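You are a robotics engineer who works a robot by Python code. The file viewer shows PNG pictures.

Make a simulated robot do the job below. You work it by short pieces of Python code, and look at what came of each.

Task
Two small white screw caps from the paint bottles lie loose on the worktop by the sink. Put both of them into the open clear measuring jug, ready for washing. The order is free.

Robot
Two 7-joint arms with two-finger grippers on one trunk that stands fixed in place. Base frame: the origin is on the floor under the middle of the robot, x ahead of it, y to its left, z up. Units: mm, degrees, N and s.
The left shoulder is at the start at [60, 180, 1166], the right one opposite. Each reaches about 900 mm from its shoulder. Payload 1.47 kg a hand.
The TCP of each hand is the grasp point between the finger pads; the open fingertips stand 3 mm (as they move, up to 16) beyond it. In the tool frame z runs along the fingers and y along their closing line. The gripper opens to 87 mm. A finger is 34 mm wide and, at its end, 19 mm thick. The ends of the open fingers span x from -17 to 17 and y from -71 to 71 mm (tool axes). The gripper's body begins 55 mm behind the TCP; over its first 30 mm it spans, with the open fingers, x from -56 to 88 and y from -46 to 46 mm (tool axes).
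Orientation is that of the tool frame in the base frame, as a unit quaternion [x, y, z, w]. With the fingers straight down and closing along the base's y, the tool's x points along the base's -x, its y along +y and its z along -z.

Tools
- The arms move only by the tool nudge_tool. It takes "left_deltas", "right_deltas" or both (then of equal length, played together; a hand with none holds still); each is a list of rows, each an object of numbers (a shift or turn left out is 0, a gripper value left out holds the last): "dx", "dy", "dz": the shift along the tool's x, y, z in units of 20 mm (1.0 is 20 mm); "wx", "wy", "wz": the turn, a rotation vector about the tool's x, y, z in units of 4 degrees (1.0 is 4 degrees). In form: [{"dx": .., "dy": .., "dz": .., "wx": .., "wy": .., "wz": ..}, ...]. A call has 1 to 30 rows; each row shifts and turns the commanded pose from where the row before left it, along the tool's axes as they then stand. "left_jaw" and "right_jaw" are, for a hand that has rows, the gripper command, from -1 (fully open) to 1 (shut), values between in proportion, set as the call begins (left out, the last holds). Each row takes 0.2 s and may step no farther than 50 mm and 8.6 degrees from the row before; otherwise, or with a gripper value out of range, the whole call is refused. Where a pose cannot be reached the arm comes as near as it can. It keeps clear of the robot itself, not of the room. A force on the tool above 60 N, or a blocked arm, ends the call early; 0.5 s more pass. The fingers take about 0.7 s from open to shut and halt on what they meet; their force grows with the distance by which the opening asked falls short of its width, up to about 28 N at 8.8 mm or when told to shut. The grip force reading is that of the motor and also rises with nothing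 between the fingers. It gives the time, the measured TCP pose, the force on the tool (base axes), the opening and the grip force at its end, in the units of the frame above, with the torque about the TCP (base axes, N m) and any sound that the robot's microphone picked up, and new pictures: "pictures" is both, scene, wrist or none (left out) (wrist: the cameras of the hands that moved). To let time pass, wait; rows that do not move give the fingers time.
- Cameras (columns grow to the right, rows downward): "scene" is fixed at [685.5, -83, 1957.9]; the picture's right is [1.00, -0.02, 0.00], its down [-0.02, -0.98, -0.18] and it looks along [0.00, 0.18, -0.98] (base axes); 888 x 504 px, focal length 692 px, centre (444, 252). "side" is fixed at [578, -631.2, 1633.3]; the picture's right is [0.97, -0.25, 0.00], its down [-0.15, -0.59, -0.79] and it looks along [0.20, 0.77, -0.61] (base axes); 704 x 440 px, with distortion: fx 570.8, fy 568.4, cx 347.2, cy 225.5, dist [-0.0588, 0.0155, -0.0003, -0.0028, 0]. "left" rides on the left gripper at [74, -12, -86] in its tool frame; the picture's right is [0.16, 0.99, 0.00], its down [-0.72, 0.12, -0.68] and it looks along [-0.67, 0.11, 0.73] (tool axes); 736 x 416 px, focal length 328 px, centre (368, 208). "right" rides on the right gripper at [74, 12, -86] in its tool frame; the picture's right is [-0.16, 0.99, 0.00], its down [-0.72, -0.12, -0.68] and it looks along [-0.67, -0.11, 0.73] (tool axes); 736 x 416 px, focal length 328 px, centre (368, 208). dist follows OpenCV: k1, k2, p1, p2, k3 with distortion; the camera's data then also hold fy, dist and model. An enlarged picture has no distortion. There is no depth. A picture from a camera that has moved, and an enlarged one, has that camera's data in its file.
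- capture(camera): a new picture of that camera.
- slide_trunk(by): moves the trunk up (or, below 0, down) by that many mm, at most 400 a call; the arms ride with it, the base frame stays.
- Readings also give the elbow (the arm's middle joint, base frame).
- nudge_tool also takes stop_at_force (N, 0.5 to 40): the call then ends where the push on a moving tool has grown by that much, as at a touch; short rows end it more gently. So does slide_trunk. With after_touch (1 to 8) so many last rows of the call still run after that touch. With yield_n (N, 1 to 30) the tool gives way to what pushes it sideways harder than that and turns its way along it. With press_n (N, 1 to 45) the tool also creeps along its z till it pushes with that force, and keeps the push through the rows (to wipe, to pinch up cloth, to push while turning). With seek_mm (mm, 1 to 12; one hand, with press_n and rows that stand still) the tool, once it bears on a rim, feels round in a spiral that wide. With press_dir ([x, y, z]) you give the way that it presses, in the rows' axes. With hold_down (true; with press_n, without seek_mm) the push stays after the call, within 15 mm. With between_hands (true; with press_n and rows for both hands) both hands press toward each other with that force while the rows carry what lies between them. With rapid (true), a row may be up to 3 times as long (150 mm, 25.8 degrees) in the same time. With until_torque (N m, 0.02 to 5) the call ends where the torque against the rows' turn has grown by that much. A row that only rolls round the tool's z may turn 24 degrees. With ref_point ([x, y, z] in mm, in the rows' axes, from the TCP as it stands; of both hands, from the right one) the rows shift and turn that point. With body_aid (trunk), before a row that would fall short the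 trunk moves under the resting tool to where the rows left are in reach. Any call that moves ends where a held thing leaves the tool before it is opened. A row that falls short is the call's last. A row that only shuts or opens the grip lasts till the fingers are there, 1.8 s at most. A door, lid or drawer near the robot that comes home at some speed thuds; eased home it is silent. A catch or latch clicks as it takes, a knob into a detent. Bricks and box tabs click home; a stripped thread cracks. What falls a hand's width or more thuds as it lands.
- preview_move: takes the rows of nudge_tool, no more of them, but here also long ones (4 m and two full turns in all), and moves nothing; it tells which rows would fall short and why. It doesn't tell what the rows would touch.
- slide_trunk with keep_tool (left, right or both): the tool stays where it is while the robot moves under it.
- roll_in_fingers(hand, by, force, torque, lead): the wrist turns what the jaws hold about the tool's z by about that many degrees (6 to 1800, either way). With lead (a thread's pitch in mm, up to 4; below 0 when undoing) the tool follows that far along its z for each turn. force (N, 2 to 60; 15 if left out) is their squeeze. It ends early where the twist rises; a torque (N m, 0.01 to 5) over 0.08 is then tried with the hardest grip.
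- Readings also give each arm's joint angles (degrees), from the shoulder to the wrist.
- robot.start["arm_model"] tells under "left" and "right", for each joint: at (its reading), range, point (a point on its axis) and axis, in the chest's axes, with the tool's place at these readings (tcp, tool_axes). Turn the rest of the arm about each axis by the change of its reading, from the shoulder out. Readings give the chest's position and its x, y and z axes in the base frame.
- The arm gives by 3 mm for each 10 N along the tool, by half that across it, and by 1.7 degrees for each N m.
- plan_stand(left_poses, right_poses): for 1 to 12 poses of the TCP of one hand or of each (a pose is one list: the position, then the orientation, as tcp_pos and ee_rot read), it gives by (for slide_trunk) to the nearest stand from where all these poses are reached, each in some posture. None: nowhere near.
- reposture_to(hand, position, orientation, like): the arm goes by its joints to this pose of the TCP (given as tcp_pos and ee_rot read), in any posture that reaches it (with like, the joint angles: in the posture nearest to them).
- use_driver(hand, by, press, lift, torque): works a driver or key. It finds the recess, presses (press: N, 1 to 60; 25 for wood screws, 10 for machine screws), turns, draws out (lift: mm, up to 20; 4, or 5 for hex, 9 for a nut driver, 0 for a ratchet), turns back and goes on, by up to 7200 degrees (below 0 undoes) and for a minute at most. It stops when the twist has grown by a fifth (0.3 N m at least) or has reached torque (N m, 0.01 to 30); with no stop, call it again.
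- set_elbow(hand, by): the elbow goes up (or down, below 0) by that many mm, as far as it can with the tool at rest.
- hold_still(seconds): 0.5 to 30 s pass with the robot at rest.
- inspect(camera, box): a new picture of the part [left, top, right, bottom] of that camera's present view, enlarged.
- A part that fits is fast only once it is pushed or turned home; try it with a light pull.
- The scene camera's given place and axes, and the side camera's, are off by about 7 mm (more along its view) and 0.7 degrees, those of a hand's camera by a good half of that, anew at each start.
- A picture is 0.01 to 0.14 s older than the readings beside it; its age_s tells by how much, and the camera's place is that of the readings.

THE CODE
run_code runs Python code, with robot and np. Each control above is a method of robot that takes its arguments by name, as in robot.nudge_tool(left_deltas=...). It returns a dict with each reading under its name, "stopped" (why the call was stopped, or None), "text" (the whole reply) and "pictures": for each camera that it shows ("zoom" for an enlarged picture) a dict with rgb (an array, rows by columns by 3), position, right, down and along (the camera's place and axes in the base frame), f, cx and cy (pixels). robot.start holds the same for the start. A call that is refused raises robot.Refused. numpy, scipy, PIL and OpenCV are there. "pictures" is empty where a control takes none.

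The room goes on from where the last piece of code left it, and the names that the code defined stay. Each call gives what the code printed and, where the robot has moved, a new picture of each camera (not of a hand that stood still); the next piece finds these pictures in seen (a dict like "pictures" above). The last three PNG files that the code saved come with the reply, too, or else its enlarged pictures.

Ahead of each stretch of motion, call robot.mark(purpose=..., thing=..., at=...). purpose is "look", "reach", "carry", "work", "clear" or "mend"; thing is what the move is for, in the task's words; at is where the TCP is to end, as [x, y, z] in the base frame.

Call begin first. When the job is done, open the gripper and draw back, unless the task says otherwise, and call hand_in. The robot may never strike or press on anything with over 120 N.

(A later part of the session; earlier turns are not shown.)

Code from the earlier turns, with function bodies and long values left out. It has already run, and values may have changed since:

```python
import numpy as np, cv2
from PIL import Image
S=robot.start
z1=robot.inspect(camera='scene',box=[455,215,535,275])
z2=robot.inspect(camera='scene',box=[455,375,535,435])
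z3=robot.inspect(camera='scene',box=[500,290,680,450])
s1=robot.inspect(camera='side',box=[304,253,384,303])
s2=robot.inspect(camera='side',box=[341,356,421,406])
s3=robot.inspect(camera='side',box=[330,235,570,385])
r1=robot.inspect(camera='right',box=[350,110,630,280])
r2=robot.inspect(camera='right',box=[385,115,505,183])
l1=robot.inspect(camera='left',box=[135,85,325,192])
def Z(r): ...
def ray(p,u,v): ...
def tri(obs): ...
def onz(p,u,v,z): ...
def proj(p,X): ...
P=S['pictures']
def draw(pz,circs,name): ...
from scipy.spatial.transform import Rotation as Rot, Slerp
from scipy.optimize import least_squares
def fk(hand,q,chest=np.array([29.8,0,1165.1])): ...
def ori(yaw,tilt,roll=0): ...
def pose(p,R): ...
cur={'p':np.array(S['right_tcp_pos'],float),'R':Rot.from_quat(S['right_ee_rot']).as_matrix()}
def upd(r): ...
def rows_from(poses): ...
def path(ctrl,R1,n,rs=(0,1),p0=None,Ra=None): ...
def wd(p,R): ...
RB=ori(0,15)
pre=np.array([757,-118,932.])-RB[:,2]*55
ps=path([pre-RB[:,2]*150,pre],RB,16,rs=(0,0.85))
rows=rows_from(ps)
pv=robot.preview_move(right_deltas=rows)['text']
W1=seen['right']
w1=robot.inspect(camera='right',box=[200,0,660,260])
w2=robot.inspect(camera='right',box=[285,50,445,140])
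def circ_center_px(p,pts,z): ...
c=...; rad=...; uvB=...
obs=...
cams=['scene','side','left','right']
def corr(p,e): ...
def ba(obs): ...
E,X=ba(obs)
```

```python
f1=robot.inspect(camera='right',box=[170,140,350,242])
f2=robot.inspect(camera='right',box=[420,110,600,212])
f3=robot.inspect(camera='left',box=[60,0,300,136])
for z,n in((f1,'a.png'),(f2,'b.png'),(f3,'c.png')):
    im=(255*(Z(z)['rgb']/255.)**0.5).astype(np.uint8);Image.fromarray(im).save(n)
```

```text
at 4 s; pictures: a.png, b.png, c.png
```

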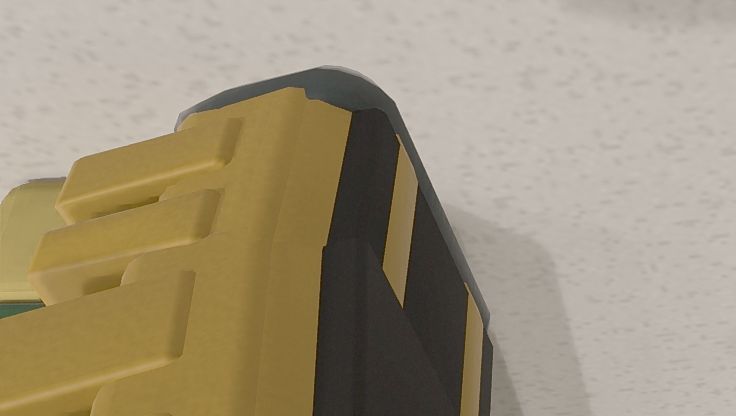

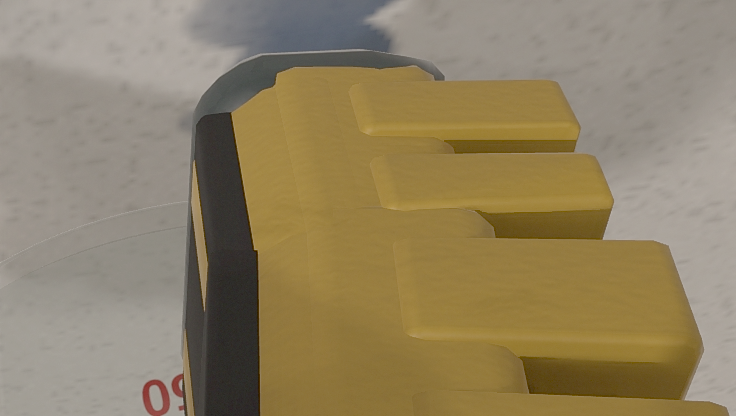

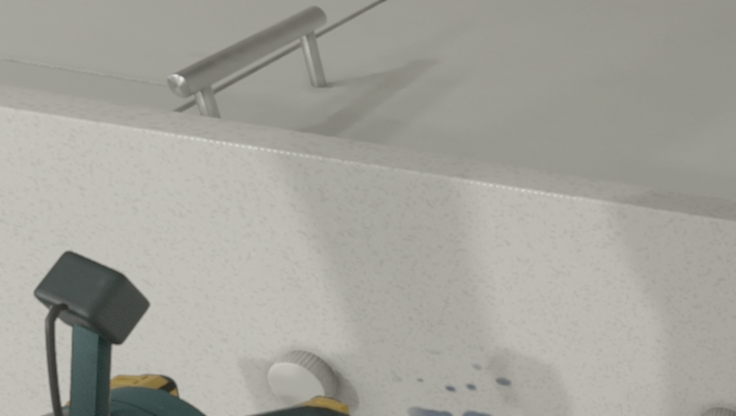

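```python
gB=np.array([757.5,-120,932.5])
robot.mark(purpose='reach',thing='white screw cap',at=gB.tolist())
r=robot.nudge_tool(right_deltas=rows_from(path([gB],RB,6)));upd(r)
w3=robot.inspect(camera='side',box=[310,345,450,432])
```

```text
{'stopped': None, 'time': 5.3, 'right_tcp_pos': [759.0, -121.8, 932.4], 'right_ee_rot': [0.0, 0.992, 0.001, 0.129], 'right_ft_force': [-0.3, 0.7, -0.1], 'right_wrist_torque': [0.0, -0.01, -0.03], 'right_width': 59.3, 'right_finger_force': 3.9, 'right_joint angles': [-6.2, 69.0, -6.0, 56.1, -22.2, 43.3, 16.8], 'right_elbow': [409.1, -181.5, 1269.5], "right joints allow a turn about the tool's z of": [180.0, -200.0], 'chest position': [29.9, 0.0, 1165.1]}
at 5 s; pictures: scene, right, side, 033_zoom.png
```

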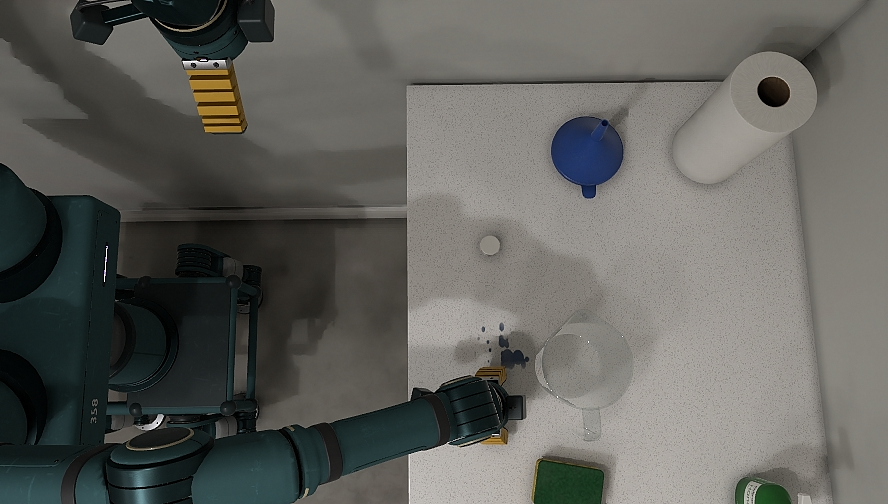

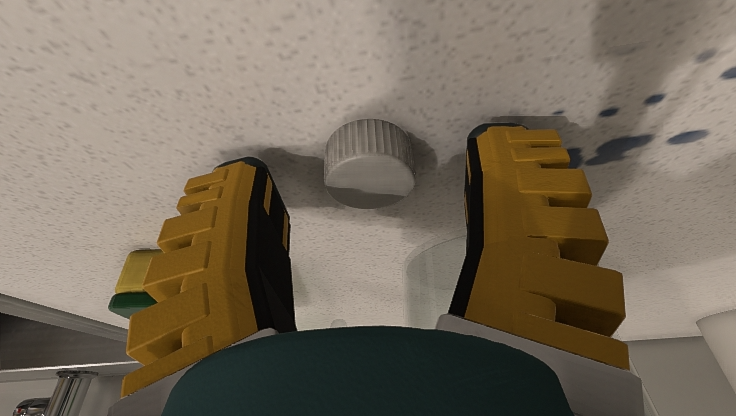

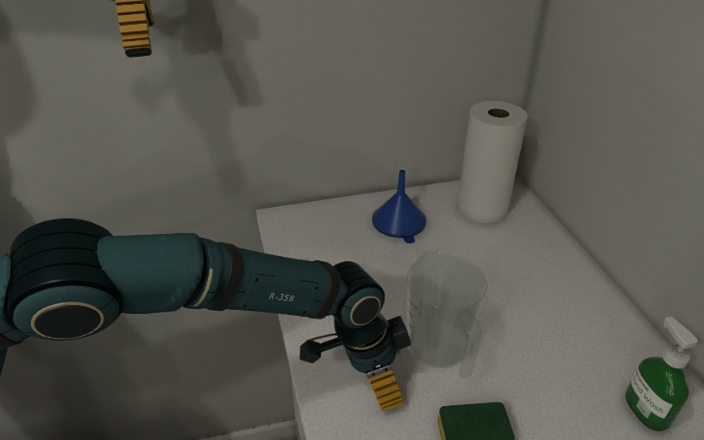

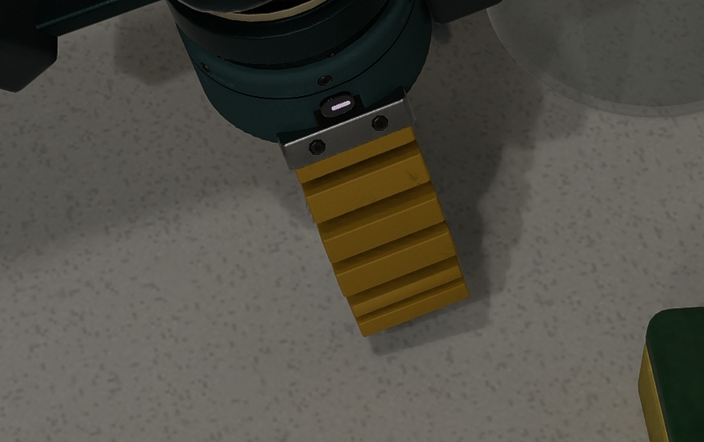

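```python
W2=seen['right']
w4=robot.inspect(camera='right',box=[270,105,470,218])
obs2=obs+[('s2','right',W2,609,112),('s5','right',W2,654.5,99),('s4','right',W2,559,113)]
E,X=ba(obs2)
print(cur['R'].T@(X['B']-cur['p']))
```

```text
cost 23.346548517222264
A [755.8 119.1 927.8] [2.3 1.8 2.3]
B [ 756.3 -119.5  928.2] [2.2 1.7 2.2]
s1 [743.3  -8.2 913.7] [2.2 1.7 2.2]
s2 [753.1 -39.6 913.8] [2.2 1.7 2.2]
s3 [807.9 -53.9 913.9] [2.3 1.8 2.2]
s4 [750.2 -56.1 913.8] [2.2 1.7 2.2]
s5 [750.1 -27.5 913.8] [2.2 1.7 2.2]
scene [-1.25 -0.74 -7.6   0.08 -0.15 -0.4 ]
side [-1.41 -0.81  1.9   0.06 -0.23  0.06]
left [-1.71 -0.48  3.48  0.   -0.    0.17]
right [ 1.05 -0.7   4.25 -0.06 -0.25 -0.33]
[3.6993048  2.30246927 3.33766553]
at 5 s; pictures: 035_zoom.png
```

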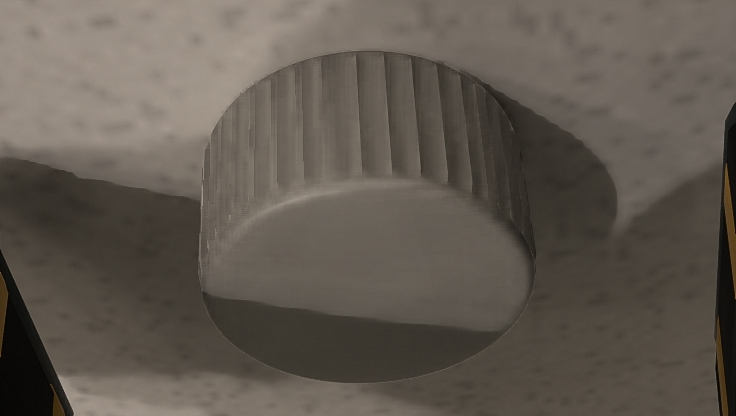

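```python
robot.mark(purpose='reach',thing='white screw cap',at=cur['p'].tolist())
r=robot.nudge_tool(right_deltas=[{'dz':0}],right_jaw=1.0);upd(r)
```

```text
{'stopped': None, 'time': 6.4, 'right_tcp_pos': [757.1, -121.4, 933.0], 'right_ee_rot': [0.0, 0.991, 0.001, 0.131], 'right_ft_force': [-0.3, -1.2, 5.1], 'right_mean force': [-0.03, -0.43, 1.92], 'right_wrist_torque': [-0.01, 0.08, 0.0], 'right_width': 18.1, 'right_finger_force': 29.9, 'right_joint angles': [-6.2, 68.7, -6.0, 56.4, -22.3, 43.1, 16.8], 'right_elbow': [410.2, -182.8, 1271.5], "right joints allow a turn about the tool's z of": [180.0, -200.0], 'chest position': [29.5, 0.0, 1165.2]}
at 6 s; pictures: scene, right, side
```

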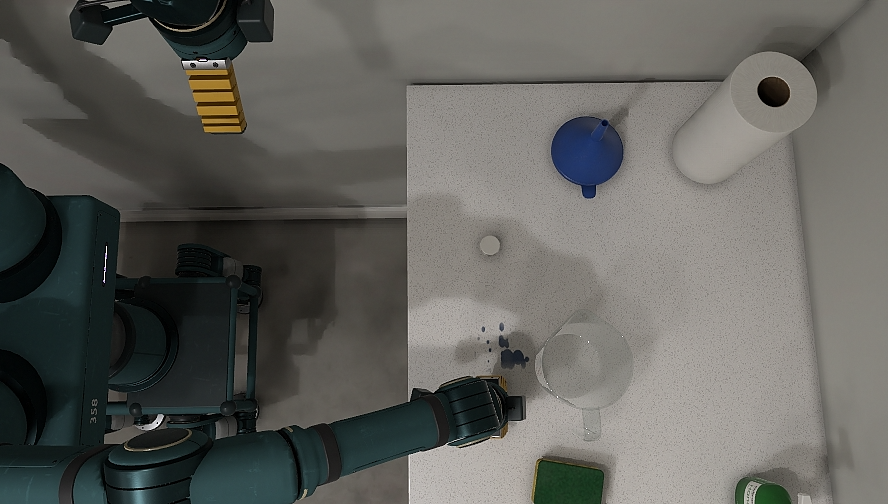

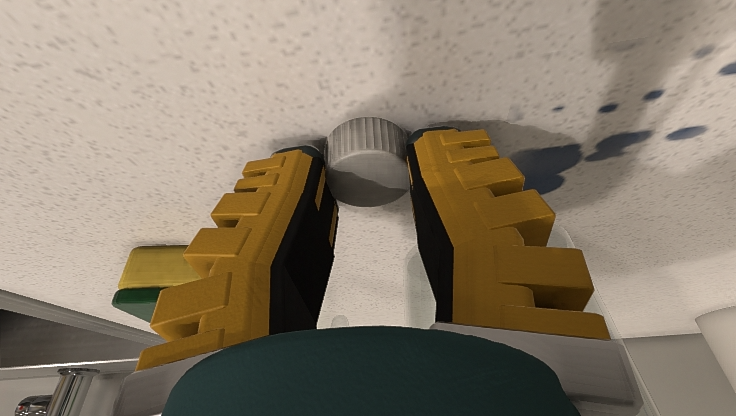

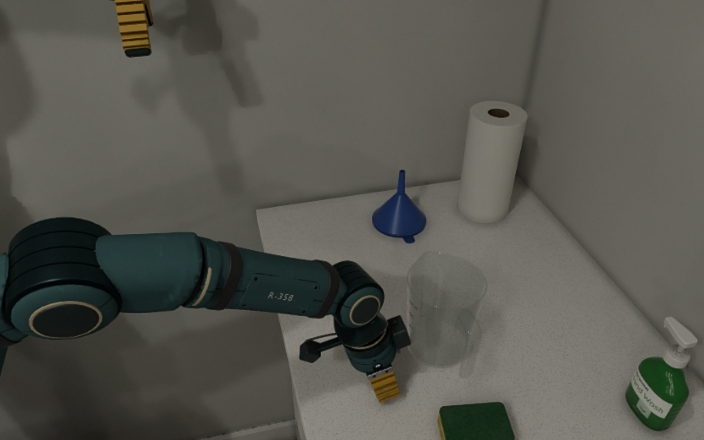

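```python
W3=seen['right']
w5=robot.inspect(camera='right',box=[250,100,490,236])
im=(255*(Z(w5)['rgb']/255.)**0.6).astype(np.uint8);Image.fromarray(im).save('a.png')
for nm,uv in [('Lpad',(320,160)),('Rpad',(408,145)),('Ltip',(303,146)),('Rtip',(430,127)),('Lknee',(272,262)),('Rknee',(453,246))]:
    o,d=ray(W3,*uv);o=cur['R'].T@(o-cur['p']);d=cur['R'].T@d
    print(nm,(o+d*(14-o[0])/d[0]).round(1))
print(r['text'])
```

```text
Lpad [ 14.  -12.9   1.2]
Rpad [14.  16.1  3. ]
Ltip [ 14.  -20.3  11.5]
Rtip [14.  24.4 12.3]
Lknee [ 14.  -20.2 -39.7]
Rknee [ 14.   22.4 -40.4]
time: 6.4
left_tcp_pos: [486.6, 213.4, 1362.9]
left_ee_rot: [0.001, 1.0, 0.0, 0.0]
left_ft_force: [-0.4, 0.0, 0.2]
left_mean force: [0.06, -0.08, 0.17]
left_wrist_torque: [0.02, 0.0, 0.04]
left_width: 86.8
left_finger_force: 0.1
left_joint angles: [-11.2, 10.5, 2.8, 81.6, -20.0, 92.8, 13.8]
left_elbow: [161.7, 278.2, 1505.8]
right_tcp_pos: [757.1, -121.4, 933.0]
right_ee_rot: [0.0, 0.991, 0.001, 0.131]
right_ft_force: [-0.3, -1.2, 5.1]
right_mean force: [-0.03, -0.43, 1.92]
right_wrist_torque: [-0.01, 0.08, 0.0]
right_width: 18.1
right_finger_force: 29.9
right_joint angles: [-6.2, 68.7, -6.0, 56.4, -22.3, 43.1, 16.8]
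right_elbow: [410.2, -182.8, 1271.5]
right joints allow a turn about the tool's z of: [180.0, -200.0]
trunk travel left (down, up): [-165.0, 65.0]
chest position: [29.5, 0.0, 1165.2]
chest axes: [[1.0, 0.0, 0.0003], [0.0, 1.0, 0.0], [-0.0003, 0.0, 1.0]]
at 6 s; pictures: a.png
```

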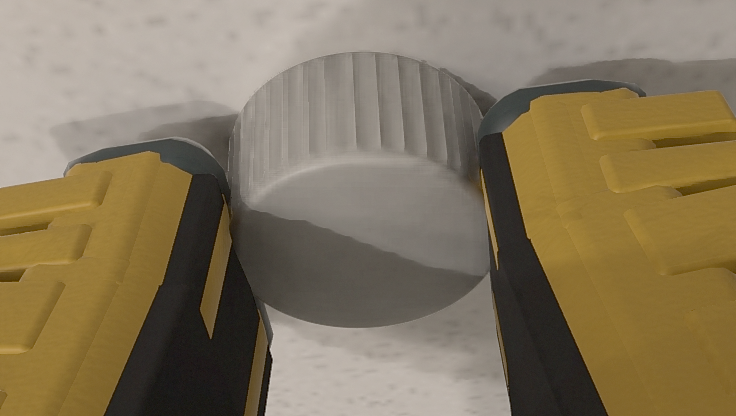

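```python
c=robot.capture(camera='right');print(c['text'])
for nm,uv in [('Ltip',(172,184)),('Rtip',(590,129)),('Lpad',(186,190)),('Rpad',(563,139))]:
    o,d=ray(P['right'],*uv);Rs=Rot.from_quat(S['right_ee_rot']).as_matrix();o=Rs.T@(o-np.array(S['right_tcp_pos']));d=Rs.T@d
    print(nm,(o+d*(14-o[0])/d[0]).round(1))
f3=robot.inspect(camera='left',box=[110,85,230,153])
f4=robot.inspect(camera='side',box=[325,350,445,425])
for z,n in((f3,'a.png'),(f4,'b.png')):
    im=(255*(Z(z)['rgb']/255.)**0.6).astype(np.uint8);Image.fromarray(im).save(n)
```

```text
taken
Ltip [ 14.  -65.1   1.8]
Rtip [14.  70.8  0.5]
Lpad [ 14.  -57.8  -2.8]
Rpad [14.  61.8 -2.7]
at 6 s; pictures: a.png, b.png
```

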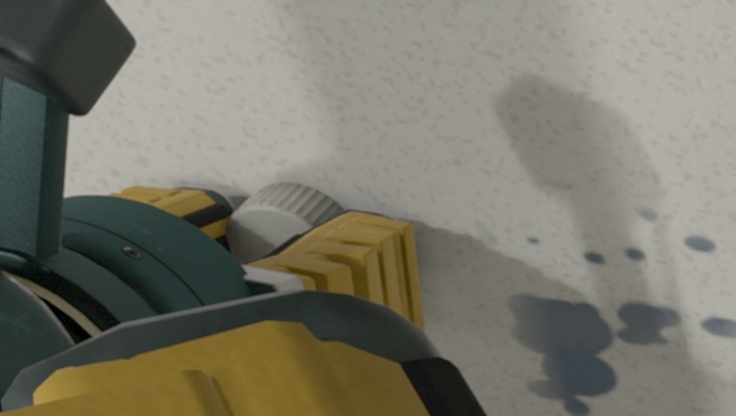

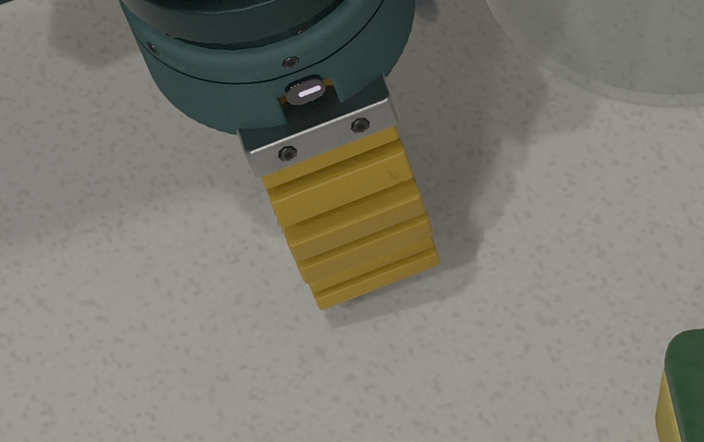

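```python
robot.mark(purpose='carry',thing='white screw cap',at=[868,-66,1055])
r=robot.nudge_tool(right_deltas=rows_from(path([cur['p']+[-4,0,30]],RB,4)));upd(r)
w5=robot.inspect(camera='right',box=[250,100,490,236])
im=(255*(Z(w5)['rgb']/255.)**0.6).astype(np.uint8);Image.fromarray(im).save('a.png')
```

```text
{'stopped': None, 'time': 7.6, 'right_tcp_pos': [753.2, -118.4, 961.9], 'right_ee_rot': [0.0, 0.991, 0.001, 0.131], 'right_ft_force': [-0.7, -0.1, -1.3], 'right_wrist_torque': [-0.04, -0.03, 0.01], 'right_width': 15.9, 'right_finger_force': 29.9, 'right_joint angles': [-7.4, 65.2, -6.1, 59.0, -22.1, 44.3, 17.2], 'right_elbow': [401.7, -181.3, 1289.9], "right joints allow a turn about the tool's z of": [190.0, -210.0], 'chest position': [29.7, 0.1, 1165.1]}
at 8 s; pictures: scene, right, side, a.png
```

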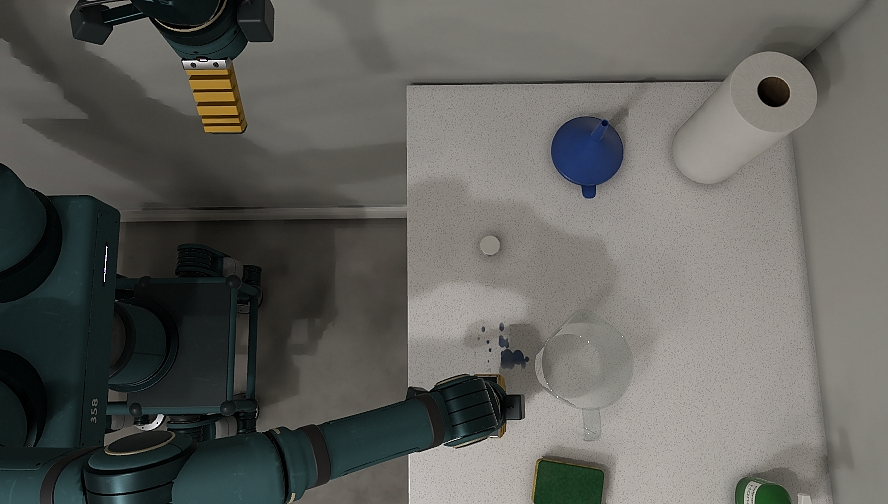

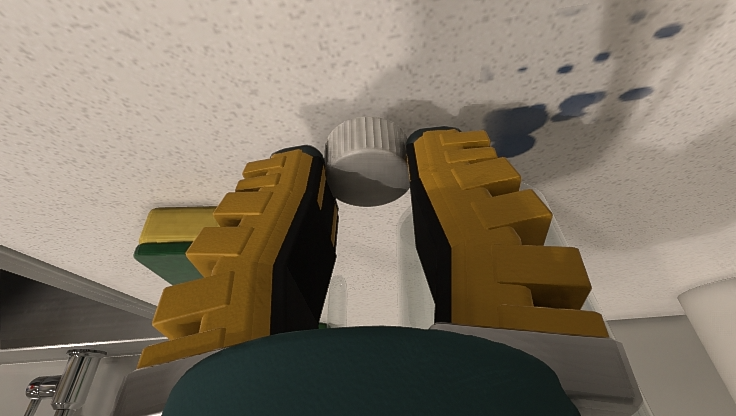

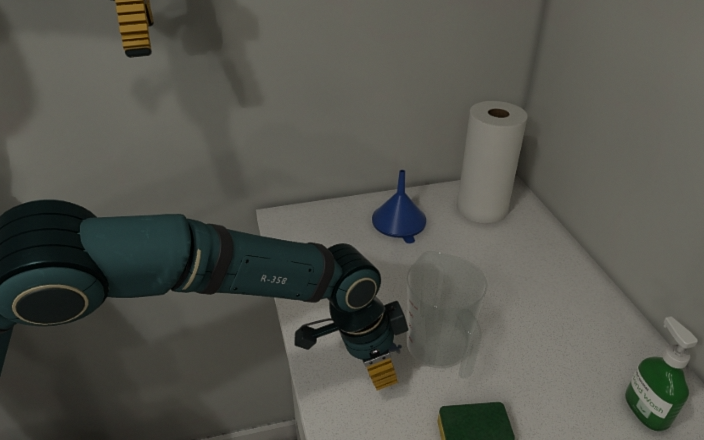

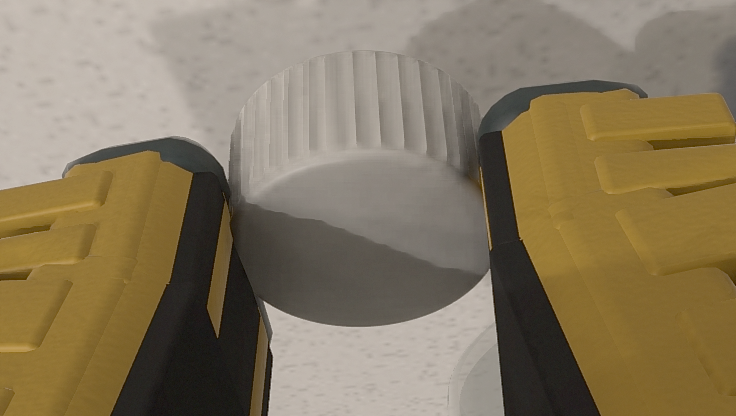

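```python
W4=seen['right']
def tool_pt(uv,x,W=None):
    W=W4 if W is None else W
    o,d=ray(W,*uv);o=cur['R'].T@(o-cur['p']);d=cur['R'].T@d
    return (o+d*(x-o[0])/d[0]).round(1)
print('held R',[tool_pt(u,16).tolist() for u in [(486,131),(497,150),(514,163),(540,195),(585,250),(603,314)]])
print('held L',[tool_pt(u,16).tolist() for u in [(244,166),(236,182),(217,199),(196,236),(160,292),(140,352)]])
print('59 R',[tool_pt(u,16).tolist() for u in [(560,132),(568,150),(586,171),(600,212),(621,272),(627,342)]])
print('59 L',[tool_pt(u,16).tolist() for u in [(187,181),(179,200),(165,220),(151,260),(131,318),(124,378)]])
```

```text
held R [[16.0, 39.8, 5.7], [16.0, 40.1, -5.2], [16.0, 42.7, -12.3], [16.0, 44.5, -26.1], [16.0, 46.8, -43.6], [16.0, 43.4, -57.4]]
held L [[16.0, -40.4, 4.6], [16.0, -40.6, -4.1], [16.0, -44.3, -11.7], [16.0, -44.9, -26.8], [16.0, -46.7, -44.0], [16.0, -43.9, -58.2]]
59 R [[16.0, 59.5, -0.3], [16.0, 57.8, -9.6], [16.0, 58.1, -19.3], [16.0, 54.4, -33.7], [16.0, 50.5, -49.4], [16.0, 44.6, -62.4]]
59 L [[16.0, -59.4, 0.2], [16.0, -57.7, -9.8], [16.0, -58.1, -18.6], [16.0, -54.5, -33.7], [16.0, -50.5, -50.3], [16.0, -44.5, -63.1]]
at 8 s; pictures: none, as the robot has not moved
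```

```python
qs=corr(Z(z3),E['scene']);qd=corr(Z(s3),E['side']);qr=corr(Z(r1),E['right'])
rimpts=[(qs,np.array([(440,350),(452,425),(500,500),(580,555),(660,569),(760,545),(835,475),(872,360),(850,255)])/1.5),
        (qd,np.array([(333,190),(350,245),(420,300),(520,321),(620,300),(670,262),(684,218),(660,160)])/1.5),
        (qr,np.array([(390,505),(410,548),(480,574),(430,440),(520,403)])/1.5)]
def f(x):
    return np.concatenate([[np.linalg.norm(onz(q,u,v,x[2])[:2]-x[:2])-x[3] for u,v in pts] for q,pts in rimpts])
s=least_squares(f,[870,-66,1054,59]);print(s.x.round(1),np.abs(s.fun).max().round(1));J=s.x
from scipy.spatial import cKDTree
th=np.linspace(0,2*np.pi,240,endpoint=False);jp=[]
for z in np.arange(914,J[2]+.1,(J[2]-914)/70):
    ro=51+(J[3]-51)*(z-914)/(J[2]-914)
    sp=14*np.clip((z-(J[2]-35))/35,0,1)*np.clip(1-np.abs(th-np.radians(95))/np.radians(35),0,1)
    for rr_ in (ro,ro-2.5): jp.append(np.c_[J[0]+(rr_+sp)*np.cos(th),J[1]+(rr_+sp)*np.sin(th),0*th+z])
jp.append(np.array([[J[0]+5+x,J[1]-y,z] for x in(-12,0,12) for y in range(58,102,4) for z in range(930,1050,4)]))
JT=cKDTree(np.vstack(jp))
def box(x,y,z,st=4): return np.array([[a,b,c] for a in np.linspace(*x,int((x[1]-x[0])/st)+2) for b in np.linspace(*y,int((y[1]-y[0])/st)+2) for c in np.linspace(*z,int((z[1]-z[0])/st)+2)])
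def cyl(r_,z0,z1): return np.array([[q*np.cos(a),q*np.sin(a),z] for q in (r_,r_*.8,r_*.6) for a in th[::6] for z in np.arange(z0,z1+.1,5)])
HM=np.vstack([box((-17,17),(-50,50),(-65,6)),box((-15,15),(-38,38),(6,16)),box((-14,20),(-16,16),(0,23)),cyl(40,-125,-55),cyl(50,-240,-125),box((-62,-38),(-18,18),(-115,-58)),box((52,92),(-8,32),(-127,-82))])
def clear(ps): return [round(float(JT.query(HM@R.T+p)[0].min())) for p,R in ps]
RJ=ori(6,47);pJ=np.array([J[0]-1,J[1]+3,J[2]+11])
ps=path([[740,-112,1120],[815,-72,1135],pJ],RJ,14,rs=(0,0.85))
print(clear(ps));print([round(wd(*x)) for x in ps]);print([p.round().tolist() for p,_ in ps])
print(robot.preview_move(right_deltas=rows_from(ps))['text'])
```

```text
[ 869.   -64.4 1058.    59.3] 1.7
[22, 22, 24, 28, 42, 38, 31, 23, 25, 17, 19, 15, 8, 8, 8]
[647, 644, 639, 631, 622, 615, 611, 612, 621, 635, 646, 657, 668, 675, 677]
[[753.0, -118.0, 962.0], [753.0, -118.0, 966.0], [752.0, -118.0, 976.0], [752.0, -117.0, 992.0], [752.0, -115.0, 1012.0], [754.0, -112.0, 1035.0], [759.0, -107.0, 1059.0], [770.0, -100.0, 1083.0], [787.0, -91.0, 1101.0], [810.0, -80.0, 1106.0], [831.0, -72.0, 1100.0], [847.0, -67.0, 1090.0], [859.0, -63.0, 1079.0], [866.0, -62.0, 1072.0], [868.0, -61.0, 1069.0]]
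every row is in reach
at 8 s; pictures: scene, side
```

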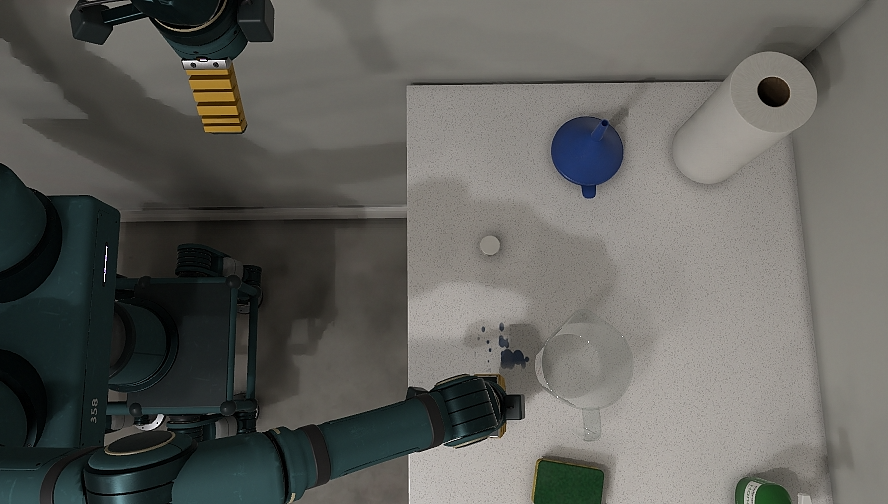

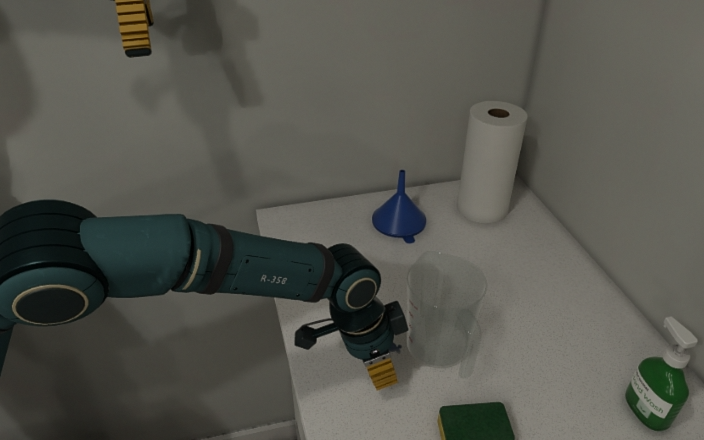

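```python
pJ=np.array([868,-62.5,1069.])
ps=path([[735,-112,1125],[822,-70,1140],pJ],RJ,14,rs=(0,0.85));print(clear(ps))
robot.mark(purpose='carry',thing='white screw cap',at=pJ.tolist())
r=robot.nudge_tool(right_deltas=rows_from(ps));upd(r)
a=robot.inspect(camera='scene',box=[480,290,700,450]);b=robot.inspect(camera='side',box=[320,215,560,365])
```

```text
[22, 22, 24, 29, 43, 40, 32, 25, 28, 21, 22, 17, 8, 7, 7]
{'stopped': None, 'time': 10.7, 'right_tcp_pos': [870.0, -62.8, 1068.2], 'right_ee_rot': [-0.047, 0.916, 0.017, 0.397], 'right_ft_force': [0.1, -0.5, -1.0], 'right_wrist_torque': [0.05, -0.04, 0.02], 'right_width': 15.9, 'right_finger_force': 29.9, 'right_joint angles': [-12.1, 69.6, -8.1, 43.5, -27.3, 24.9, 18.3], 'right_elbow': [408.9, -145.1, 1276.8], "right joints allow a turn about the tool's z of": [190.0, -200.0], 'chest position': [29.9, 0.0, 1165.1]}
at 11 s; pictures: scene, right, side, 048_zoom.png, 049_zoom.png
```

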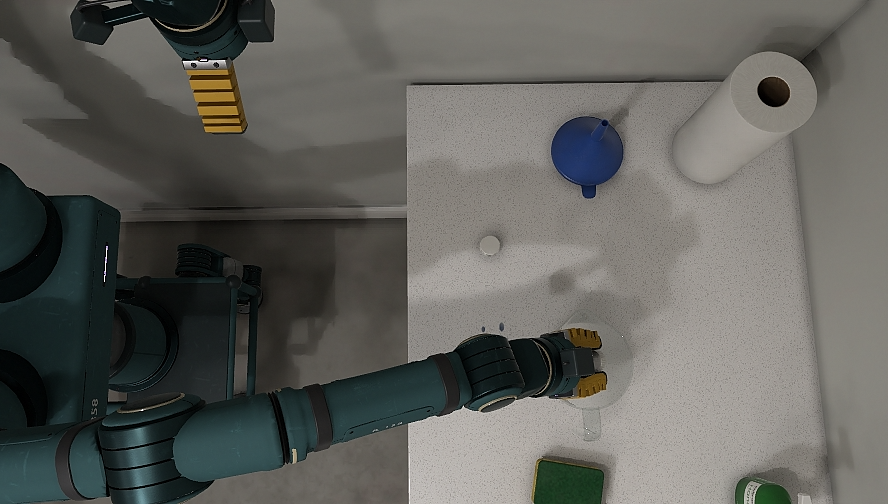

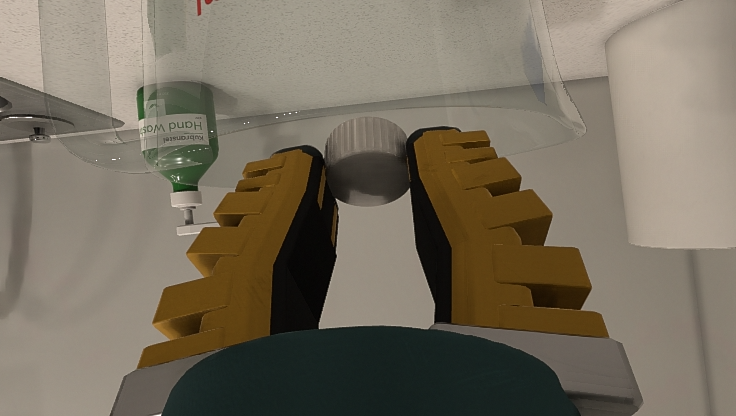

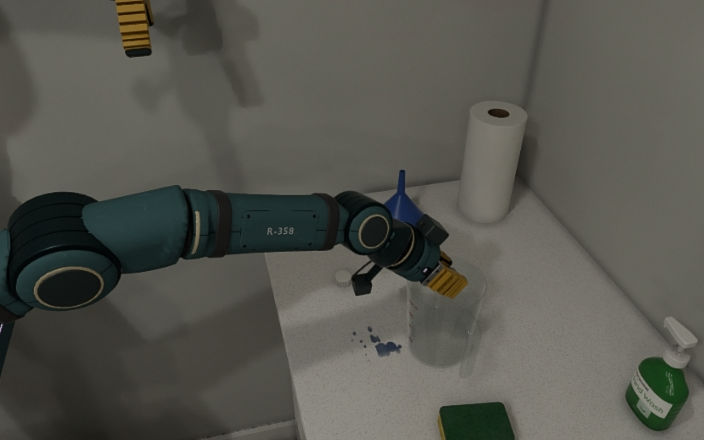

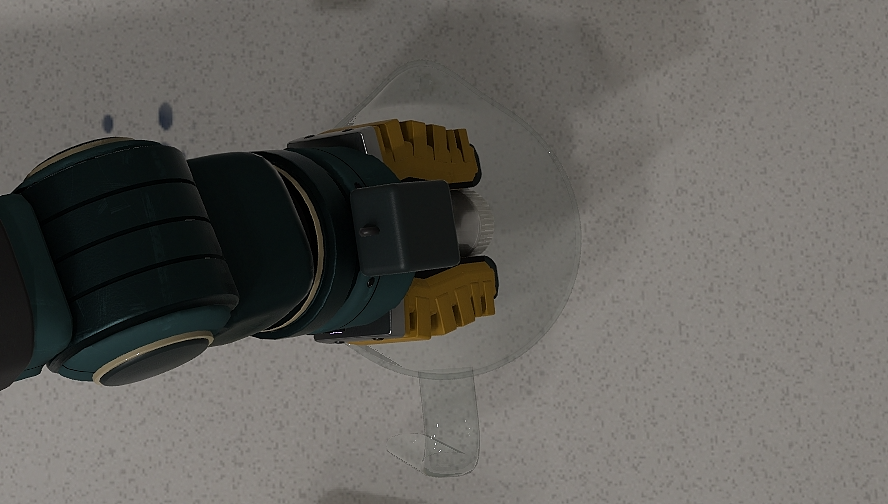

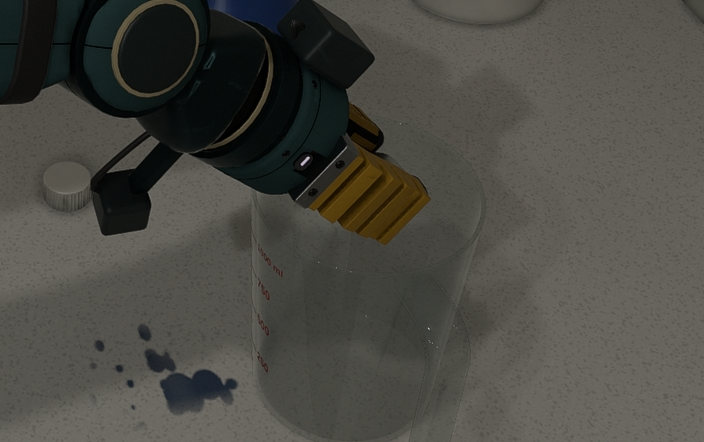

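```python
W5=seen['right']
robot.mark(purpose='clear',thing='white screw cap',at=cur['p'].tolist())
r=robot.nudge_tool(right_deltas=[{'dz':0}],right_jaw=0.0);upd(r)
a=robot.inspect(camera='side',box=[330,250,570,400])
```

```text
{'stopped': None, 'time': 11.4, 'right_tcp_pos': [869.9, -62.7, 1068.3], 'right_ee_rot': [-0.047, 0.916, 0.017, 0.397], 'right_ft_force': [0.0, 0.5, -0.1], 'right_mean force': [0.02, -0.47, 0.42], 'right_wrist_torque': [0.0, 0.02, 0.02], 'right_width': 44.4, 'right_finger_force': 4.8, 'right_joint angles': [-12.1, 69.6, -8.1, 43.5, -27.3, 24.9, 18.3], 'right_elbow': [408.9, -145.1, 1276.8], "right joints allow a turn about the tool's z of": [190.0, -200.0], 'chest position': [29.8, 0.0, 1165.1]}
heard: thud
at 11 s; pictures: scene, right, side, 052_zoom.png
```

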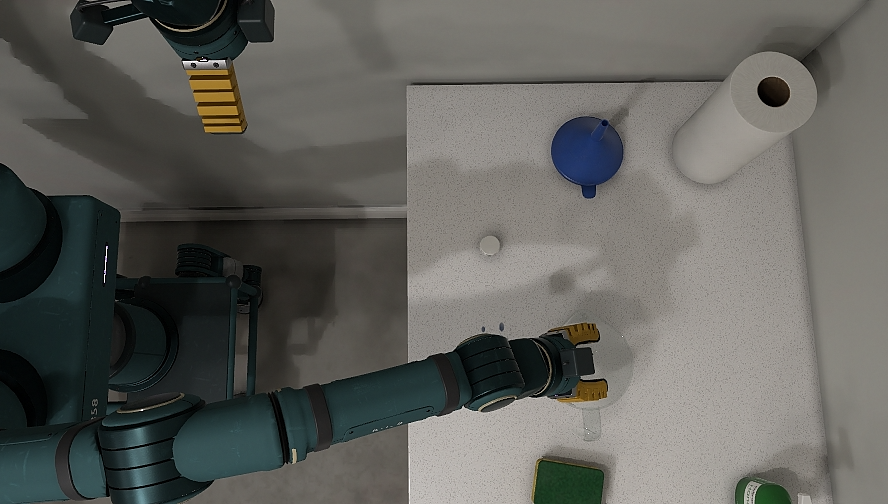

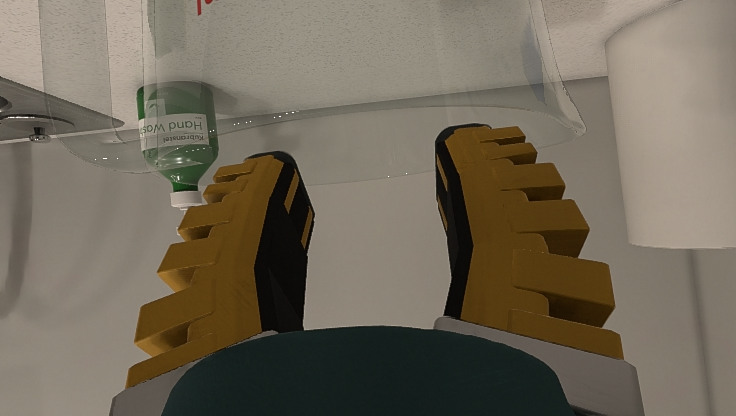

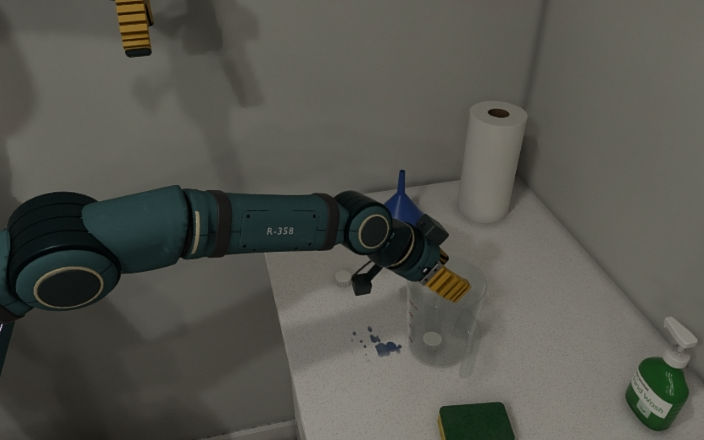

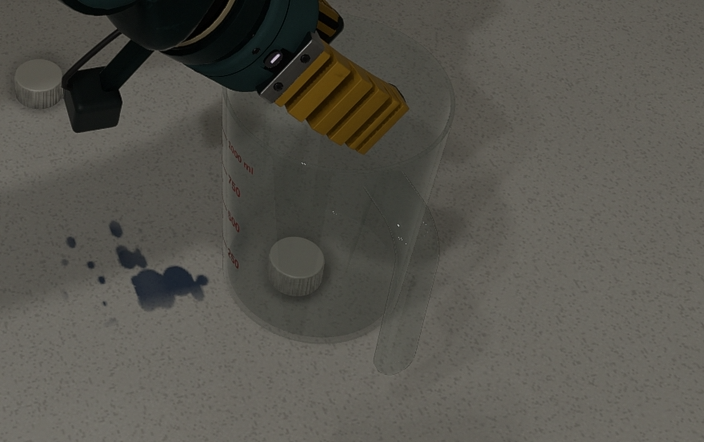

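```python
RA=ori(22,27)
gA=np.array([760.4,121,933.3]);preA=gA+np.array([-12,-5,42.])
ps=path([[835,-60,1135],[735,70,1150],preA+[-15,-8,60],preA],RA,14,rs=(0.1,0.95))
cl=clear(ps);print(cl);print([round(wd(*x)) for x in ps],wd(gA,RA));print([p.round().tolist() for p,_ in ps])
pv=robot.preview_move(right_deltas=rows_from(ps+[(gA,RA)]))['text'];print(pv)
if 'every row' in pv and min(cl[3:])>=15:
    robot.mark(purpose='reach',thing='second white screw cap',at=gA.tolist())
    r=robot.nudge_tool(right_deltas=rows_from(ps));upd(r)
    w6=robot.inspect(camera='right',box=[275,40,475,153])
```

```text
[7, 8, 10, 17, 19, 26, 41, 56, 67, 78, 92, 104, 108, 109, 110]
[679, 677, 671, 662, 654, 646, 639, 634, 633, 635, 641, 649, 657, 661, 662] 677.773571999779
[[870.0, -63.0, 1068.0], [868.0, -62.0, 1072.0], [860.0, -60.0, 1083.0], [848.0, -51.0, 1096.0], [830.0, -36.0, 1108.0], [810.0, -14.0, 1114.0], [790.0, 11.0, 1113.0], [771.0, 38.0, 1103.0], [756.0, 63.0, 1086.0], [747.0, 84.0, 1062.0], [743.0, 99.0, 1036.0], [743.0, 108.0, 1012.0], [745.0, 113.0, 993.0], [747.0, 115.0, 980.0], [748.0, 116.0, 975.0]]
every row is in reach
{'stopped': None, 'time': 14.6, 'right_tcp_pos': [746.6, 114.3, 977.4], 'right_ee_rot': [-0.185, 0.954, 0.043, 0.232], 'right_ft_force': [-0.3, 0.3, -0.2], 'right_wrist_torque': [-0.01, -0.01, 0.0], 'right_width': 44.4, 'right_finger_force': 4.2, 'right_joint angles': [-22.3, 73.9, -1.5, 53.2, -28.0, 35.6, 16.2], 'right_elbow': [395.9, -73.6, 1274.0], "right joints allow a turn about the tool's z of": [190.0, -200.0], 'chest position': [30.0, 0.3, 1166.4]}
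at 15 s; pictures: scene, right, side, 056_zoom.png
```

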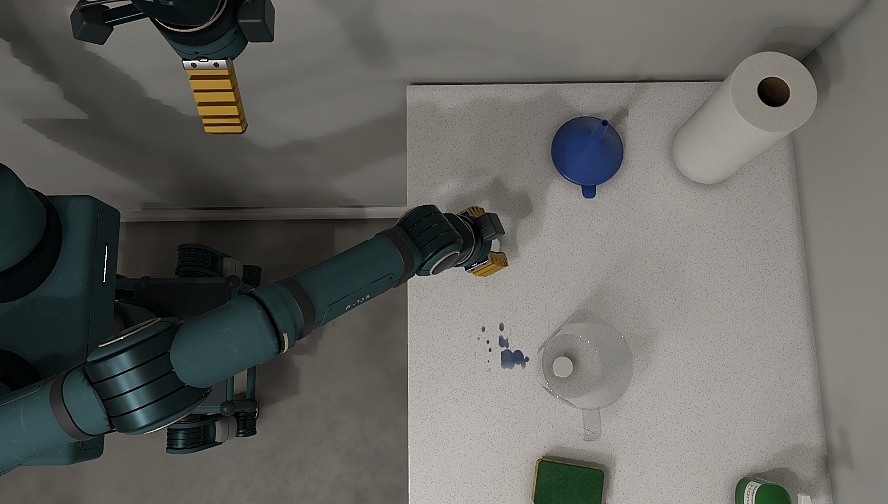

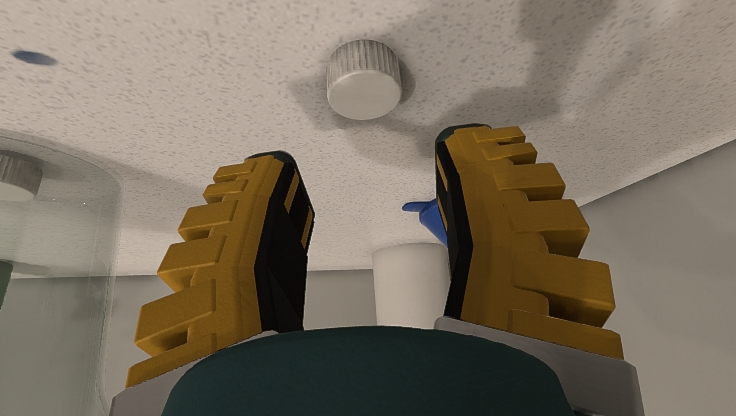

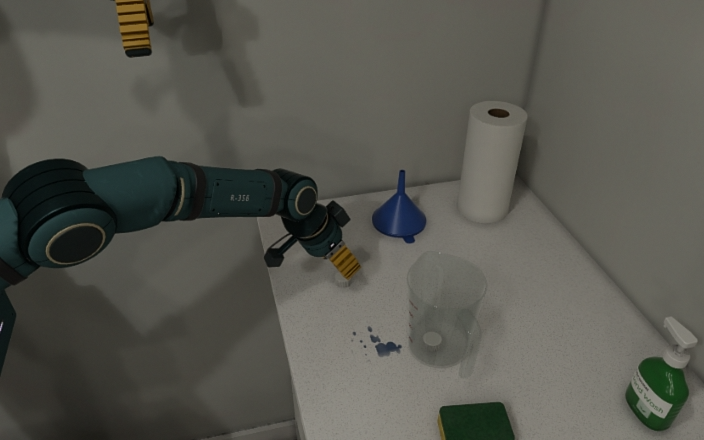

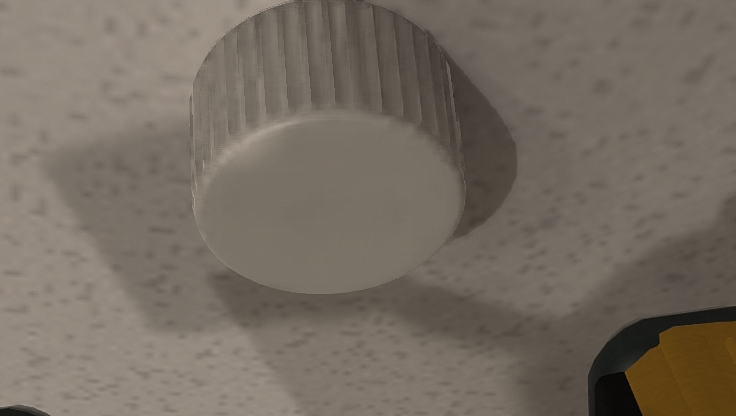

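```python
W6=seen['right']
ptsA=[(330,110),(260,124),(212,163),(193,210),(225,267),(320,294),(410,273),(456,228),(465,190),(438,143),(390,118)]
c,rad,uvA=circ_center_px(Z(w6),ptsA,928);print(c,rad,uvA)
print('B nominal',circ_center_px(Z(w2),[(370,139),(300,152),(240,197),(218,262),(250,338),(350,381),(450,358),(505,300),(519,245),(490,187),(440,153)],928))
obs3=obs2+[('A','right',Z(w6),*uvA),('s1','right',W6,34.5,58)]
obs3=obs2+[('A','right',Z(w6),*uvA)]
E,X=ba(obs3)
print(circ_center_px(corr(Z(w6),E['right']),ptsA,928))
print(circ_center_px(corr(Z(z1),E['scene']),[(403,171),(340,200),(321,255),(345,310),(400,334),(460,312),(487,255),(465,198)],928))
print(RA.T@(X['A']-gA))
```

```text
[755.79485158 118.98104101 928.        ] 15.825641128013428 [329.2306374 211.9570007]
B nominal (array([ 755.38382791, -119.13402152,  928.        ]), np.float64(15.568580677579112), array([367.50659489, 269.64786381]))
cost 23.867816077870017
A [755.  119.6 928.9] [1.9 1.7 2. ]
B [ 755.2 -118.7  929. ] [1.7 1.5 2. ]
s1 [742.4  -7.4 914.5] [1.8 1.6 2. ]
s2 [752.1 -38.9 914.6] [1.8 1.6 2. ]
s3 [806.9 -53.2 914.6] [1.9 1.6 2. ]
s4 [749.2 -55.4 914.6] [1.8 1.6 2. ]
s5 [749.1 -26.8 914.5] [1.8 1.6 2. ]
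scene [-1.47 -0.91 -7.65  0.11 -0.18 -0.35]
side [-1.99 -1.    2.21  0.1  -0.25  0.13]
left [-1.33 -0.42  2.9   0.    0.    0.23]
right [ 1.71 -0.64  3.07 -0.02 -0.26 -0.3 ]
(array([756.32260608, 120.00001405, 928.        ]), np.float64(15.55728360666611), array([329.1567671, 211.9337279]))
(array([755.44858851, 119.50606984, 928.        ]), np.float64(15.086707282450277), array([403.64663709, 252.61503162]))
[6.96386097 0.75918831 1.426488  ]
at 15 s; pictures: none, as the robot has not moved
```

```python
gA=np.array([760.3,120.5,933.0])
robot.mark(purpose='reach',thing='second white screw cap',at=gA.tolist())
r=robot.nudge_tool(right_deltas=rows_from(path([gA+[-5,-2,20],gA],RA,6)));upd(r)
print(cur['R'].T@(np.array([755.5,119.3,928.5])-cur['p']))
w7=robot.inspect(camera='right',box=[250,90,490,226])
im=(255*(Z(w7)['rgb']/255.)**0.6).astype(np.uint8);Image.fromarray(im).save('a.png')
```

```text
{'stopped': None, 'time': 16.3, 'right_tcp_pos': [760.7, 119.9, 930.1], 'right_ee_rot': [-0.185, 0.955, 0.043, 0.227], 'right_ft_force': [0.2, -0.6, 0.7], 'right_wrist_torque': [-0.01, -0.03, 0.01], 'right_width': 44.4, 'right_finger_force': 3.8, 'right_joint angles': [-20.5, 82.2, -0.4, 43.2, -27.4, 37.2, 13.6], 'right_elbow': [404.7, -62.8, 1223.3], "right joints allow a turn about the tool's z of": [180.0, -200.0], 'chest position': [29.8, 0.2, 1166.4]}
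[ 5.22763348  1.38593797 -0.84322248]
at 16 s; pictures: scene, right, side, a.png
```

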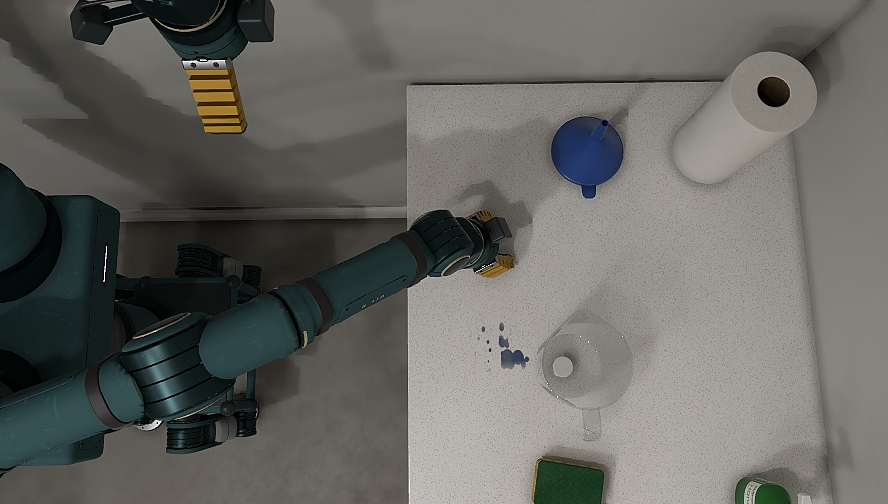

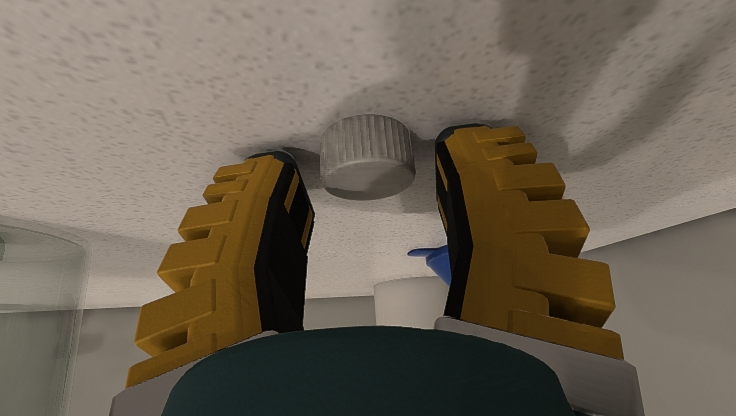

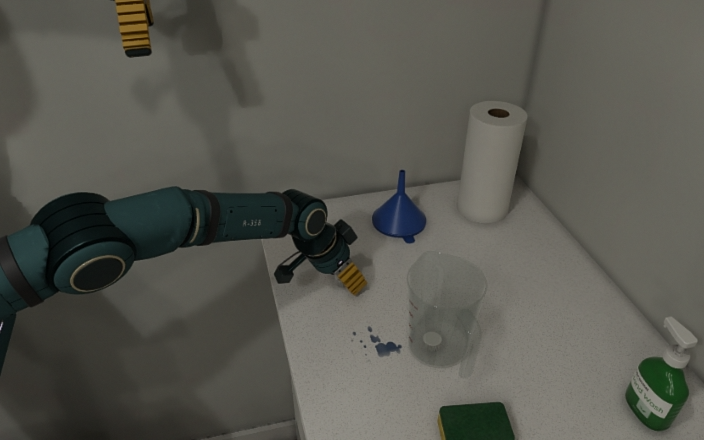

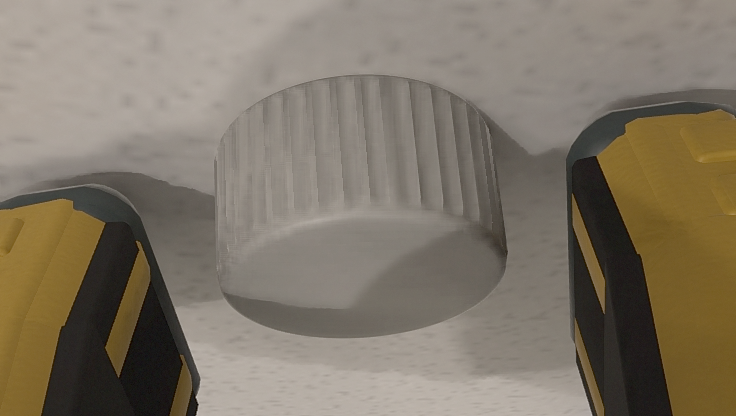

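```python
robot.mark(purpose='reach',thing='second white screw cap',at=cur['p'].tolist())
r=robot.nudge_tool(right_deltas=[{'dz':0}],right_jaw=1.0);upd(r)
w7=robot.inspect(camera='right',box=[250,90,490,226])
im=(255*(Z(w7)['rgb']/255.)**0.6).astype(np.uint8);Image.fromarray(im).save('a.png')
# rim height from the hand picture taken at the jug
q5=corr(W5,E['right'])
for uv in [(300,113),(400,106),(200,130)]:
    o,d=ray(q5,*uv);t=np.linspace(10,90,800);Xs=o+t[:,None]*d;i=np.argmin(np.abs(np.linalg.norm(Xs[:,:2]-J[:2],axis=1)-58));print(Xs[i].round(1))
for uv in [(395,176),(320,183)]:
    o,d=ray(q5,*uv);t=np.linspace(110,220,800);Xs=o+t[:,None]*d;i=np.argmin(np.abs(np.linalg.norm(Xs[:,:2]-J[:2],axis=1)-58));print(Xs[i].round(1))
```

```text
{'stopped': None, 'time': 17.1, 'right_tcp_pos': [760.5, 120.2, 931.9], 'right_ee_rot': [-0.188, 0.954, 0.049, 0.227], 'right_ft_force': [-0.7, -0.1, 3.2], 'right_mean force': [0.06, -0.38, 1.35], 'right_wrist_torque': [0.04, 0.09, 0.0], 'right_width': 20.4, 'right_finger_force': 29.9, 'right_joint angles': [-20.2, 81.9, 0.0, 43.5, -27.2, 36.9, 13.0], 'right_elbow': [401.0, -66.2, 1223.3], "right joints allow a turn about the tool's z of": [180.0, -200.0], 'chest position': [29.8, 0.1, 1166.5]}
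[ 811.4  -71.7 1056.3]
[ 811.7  -55.2 1056.9]
[ 817.8  -91.6 1055.5]
[ 924.7  -48.1 1057.1]
[ 922.7  -86.1 1056.9]
at 17 s; pictures: scene, right, side, a.png
```

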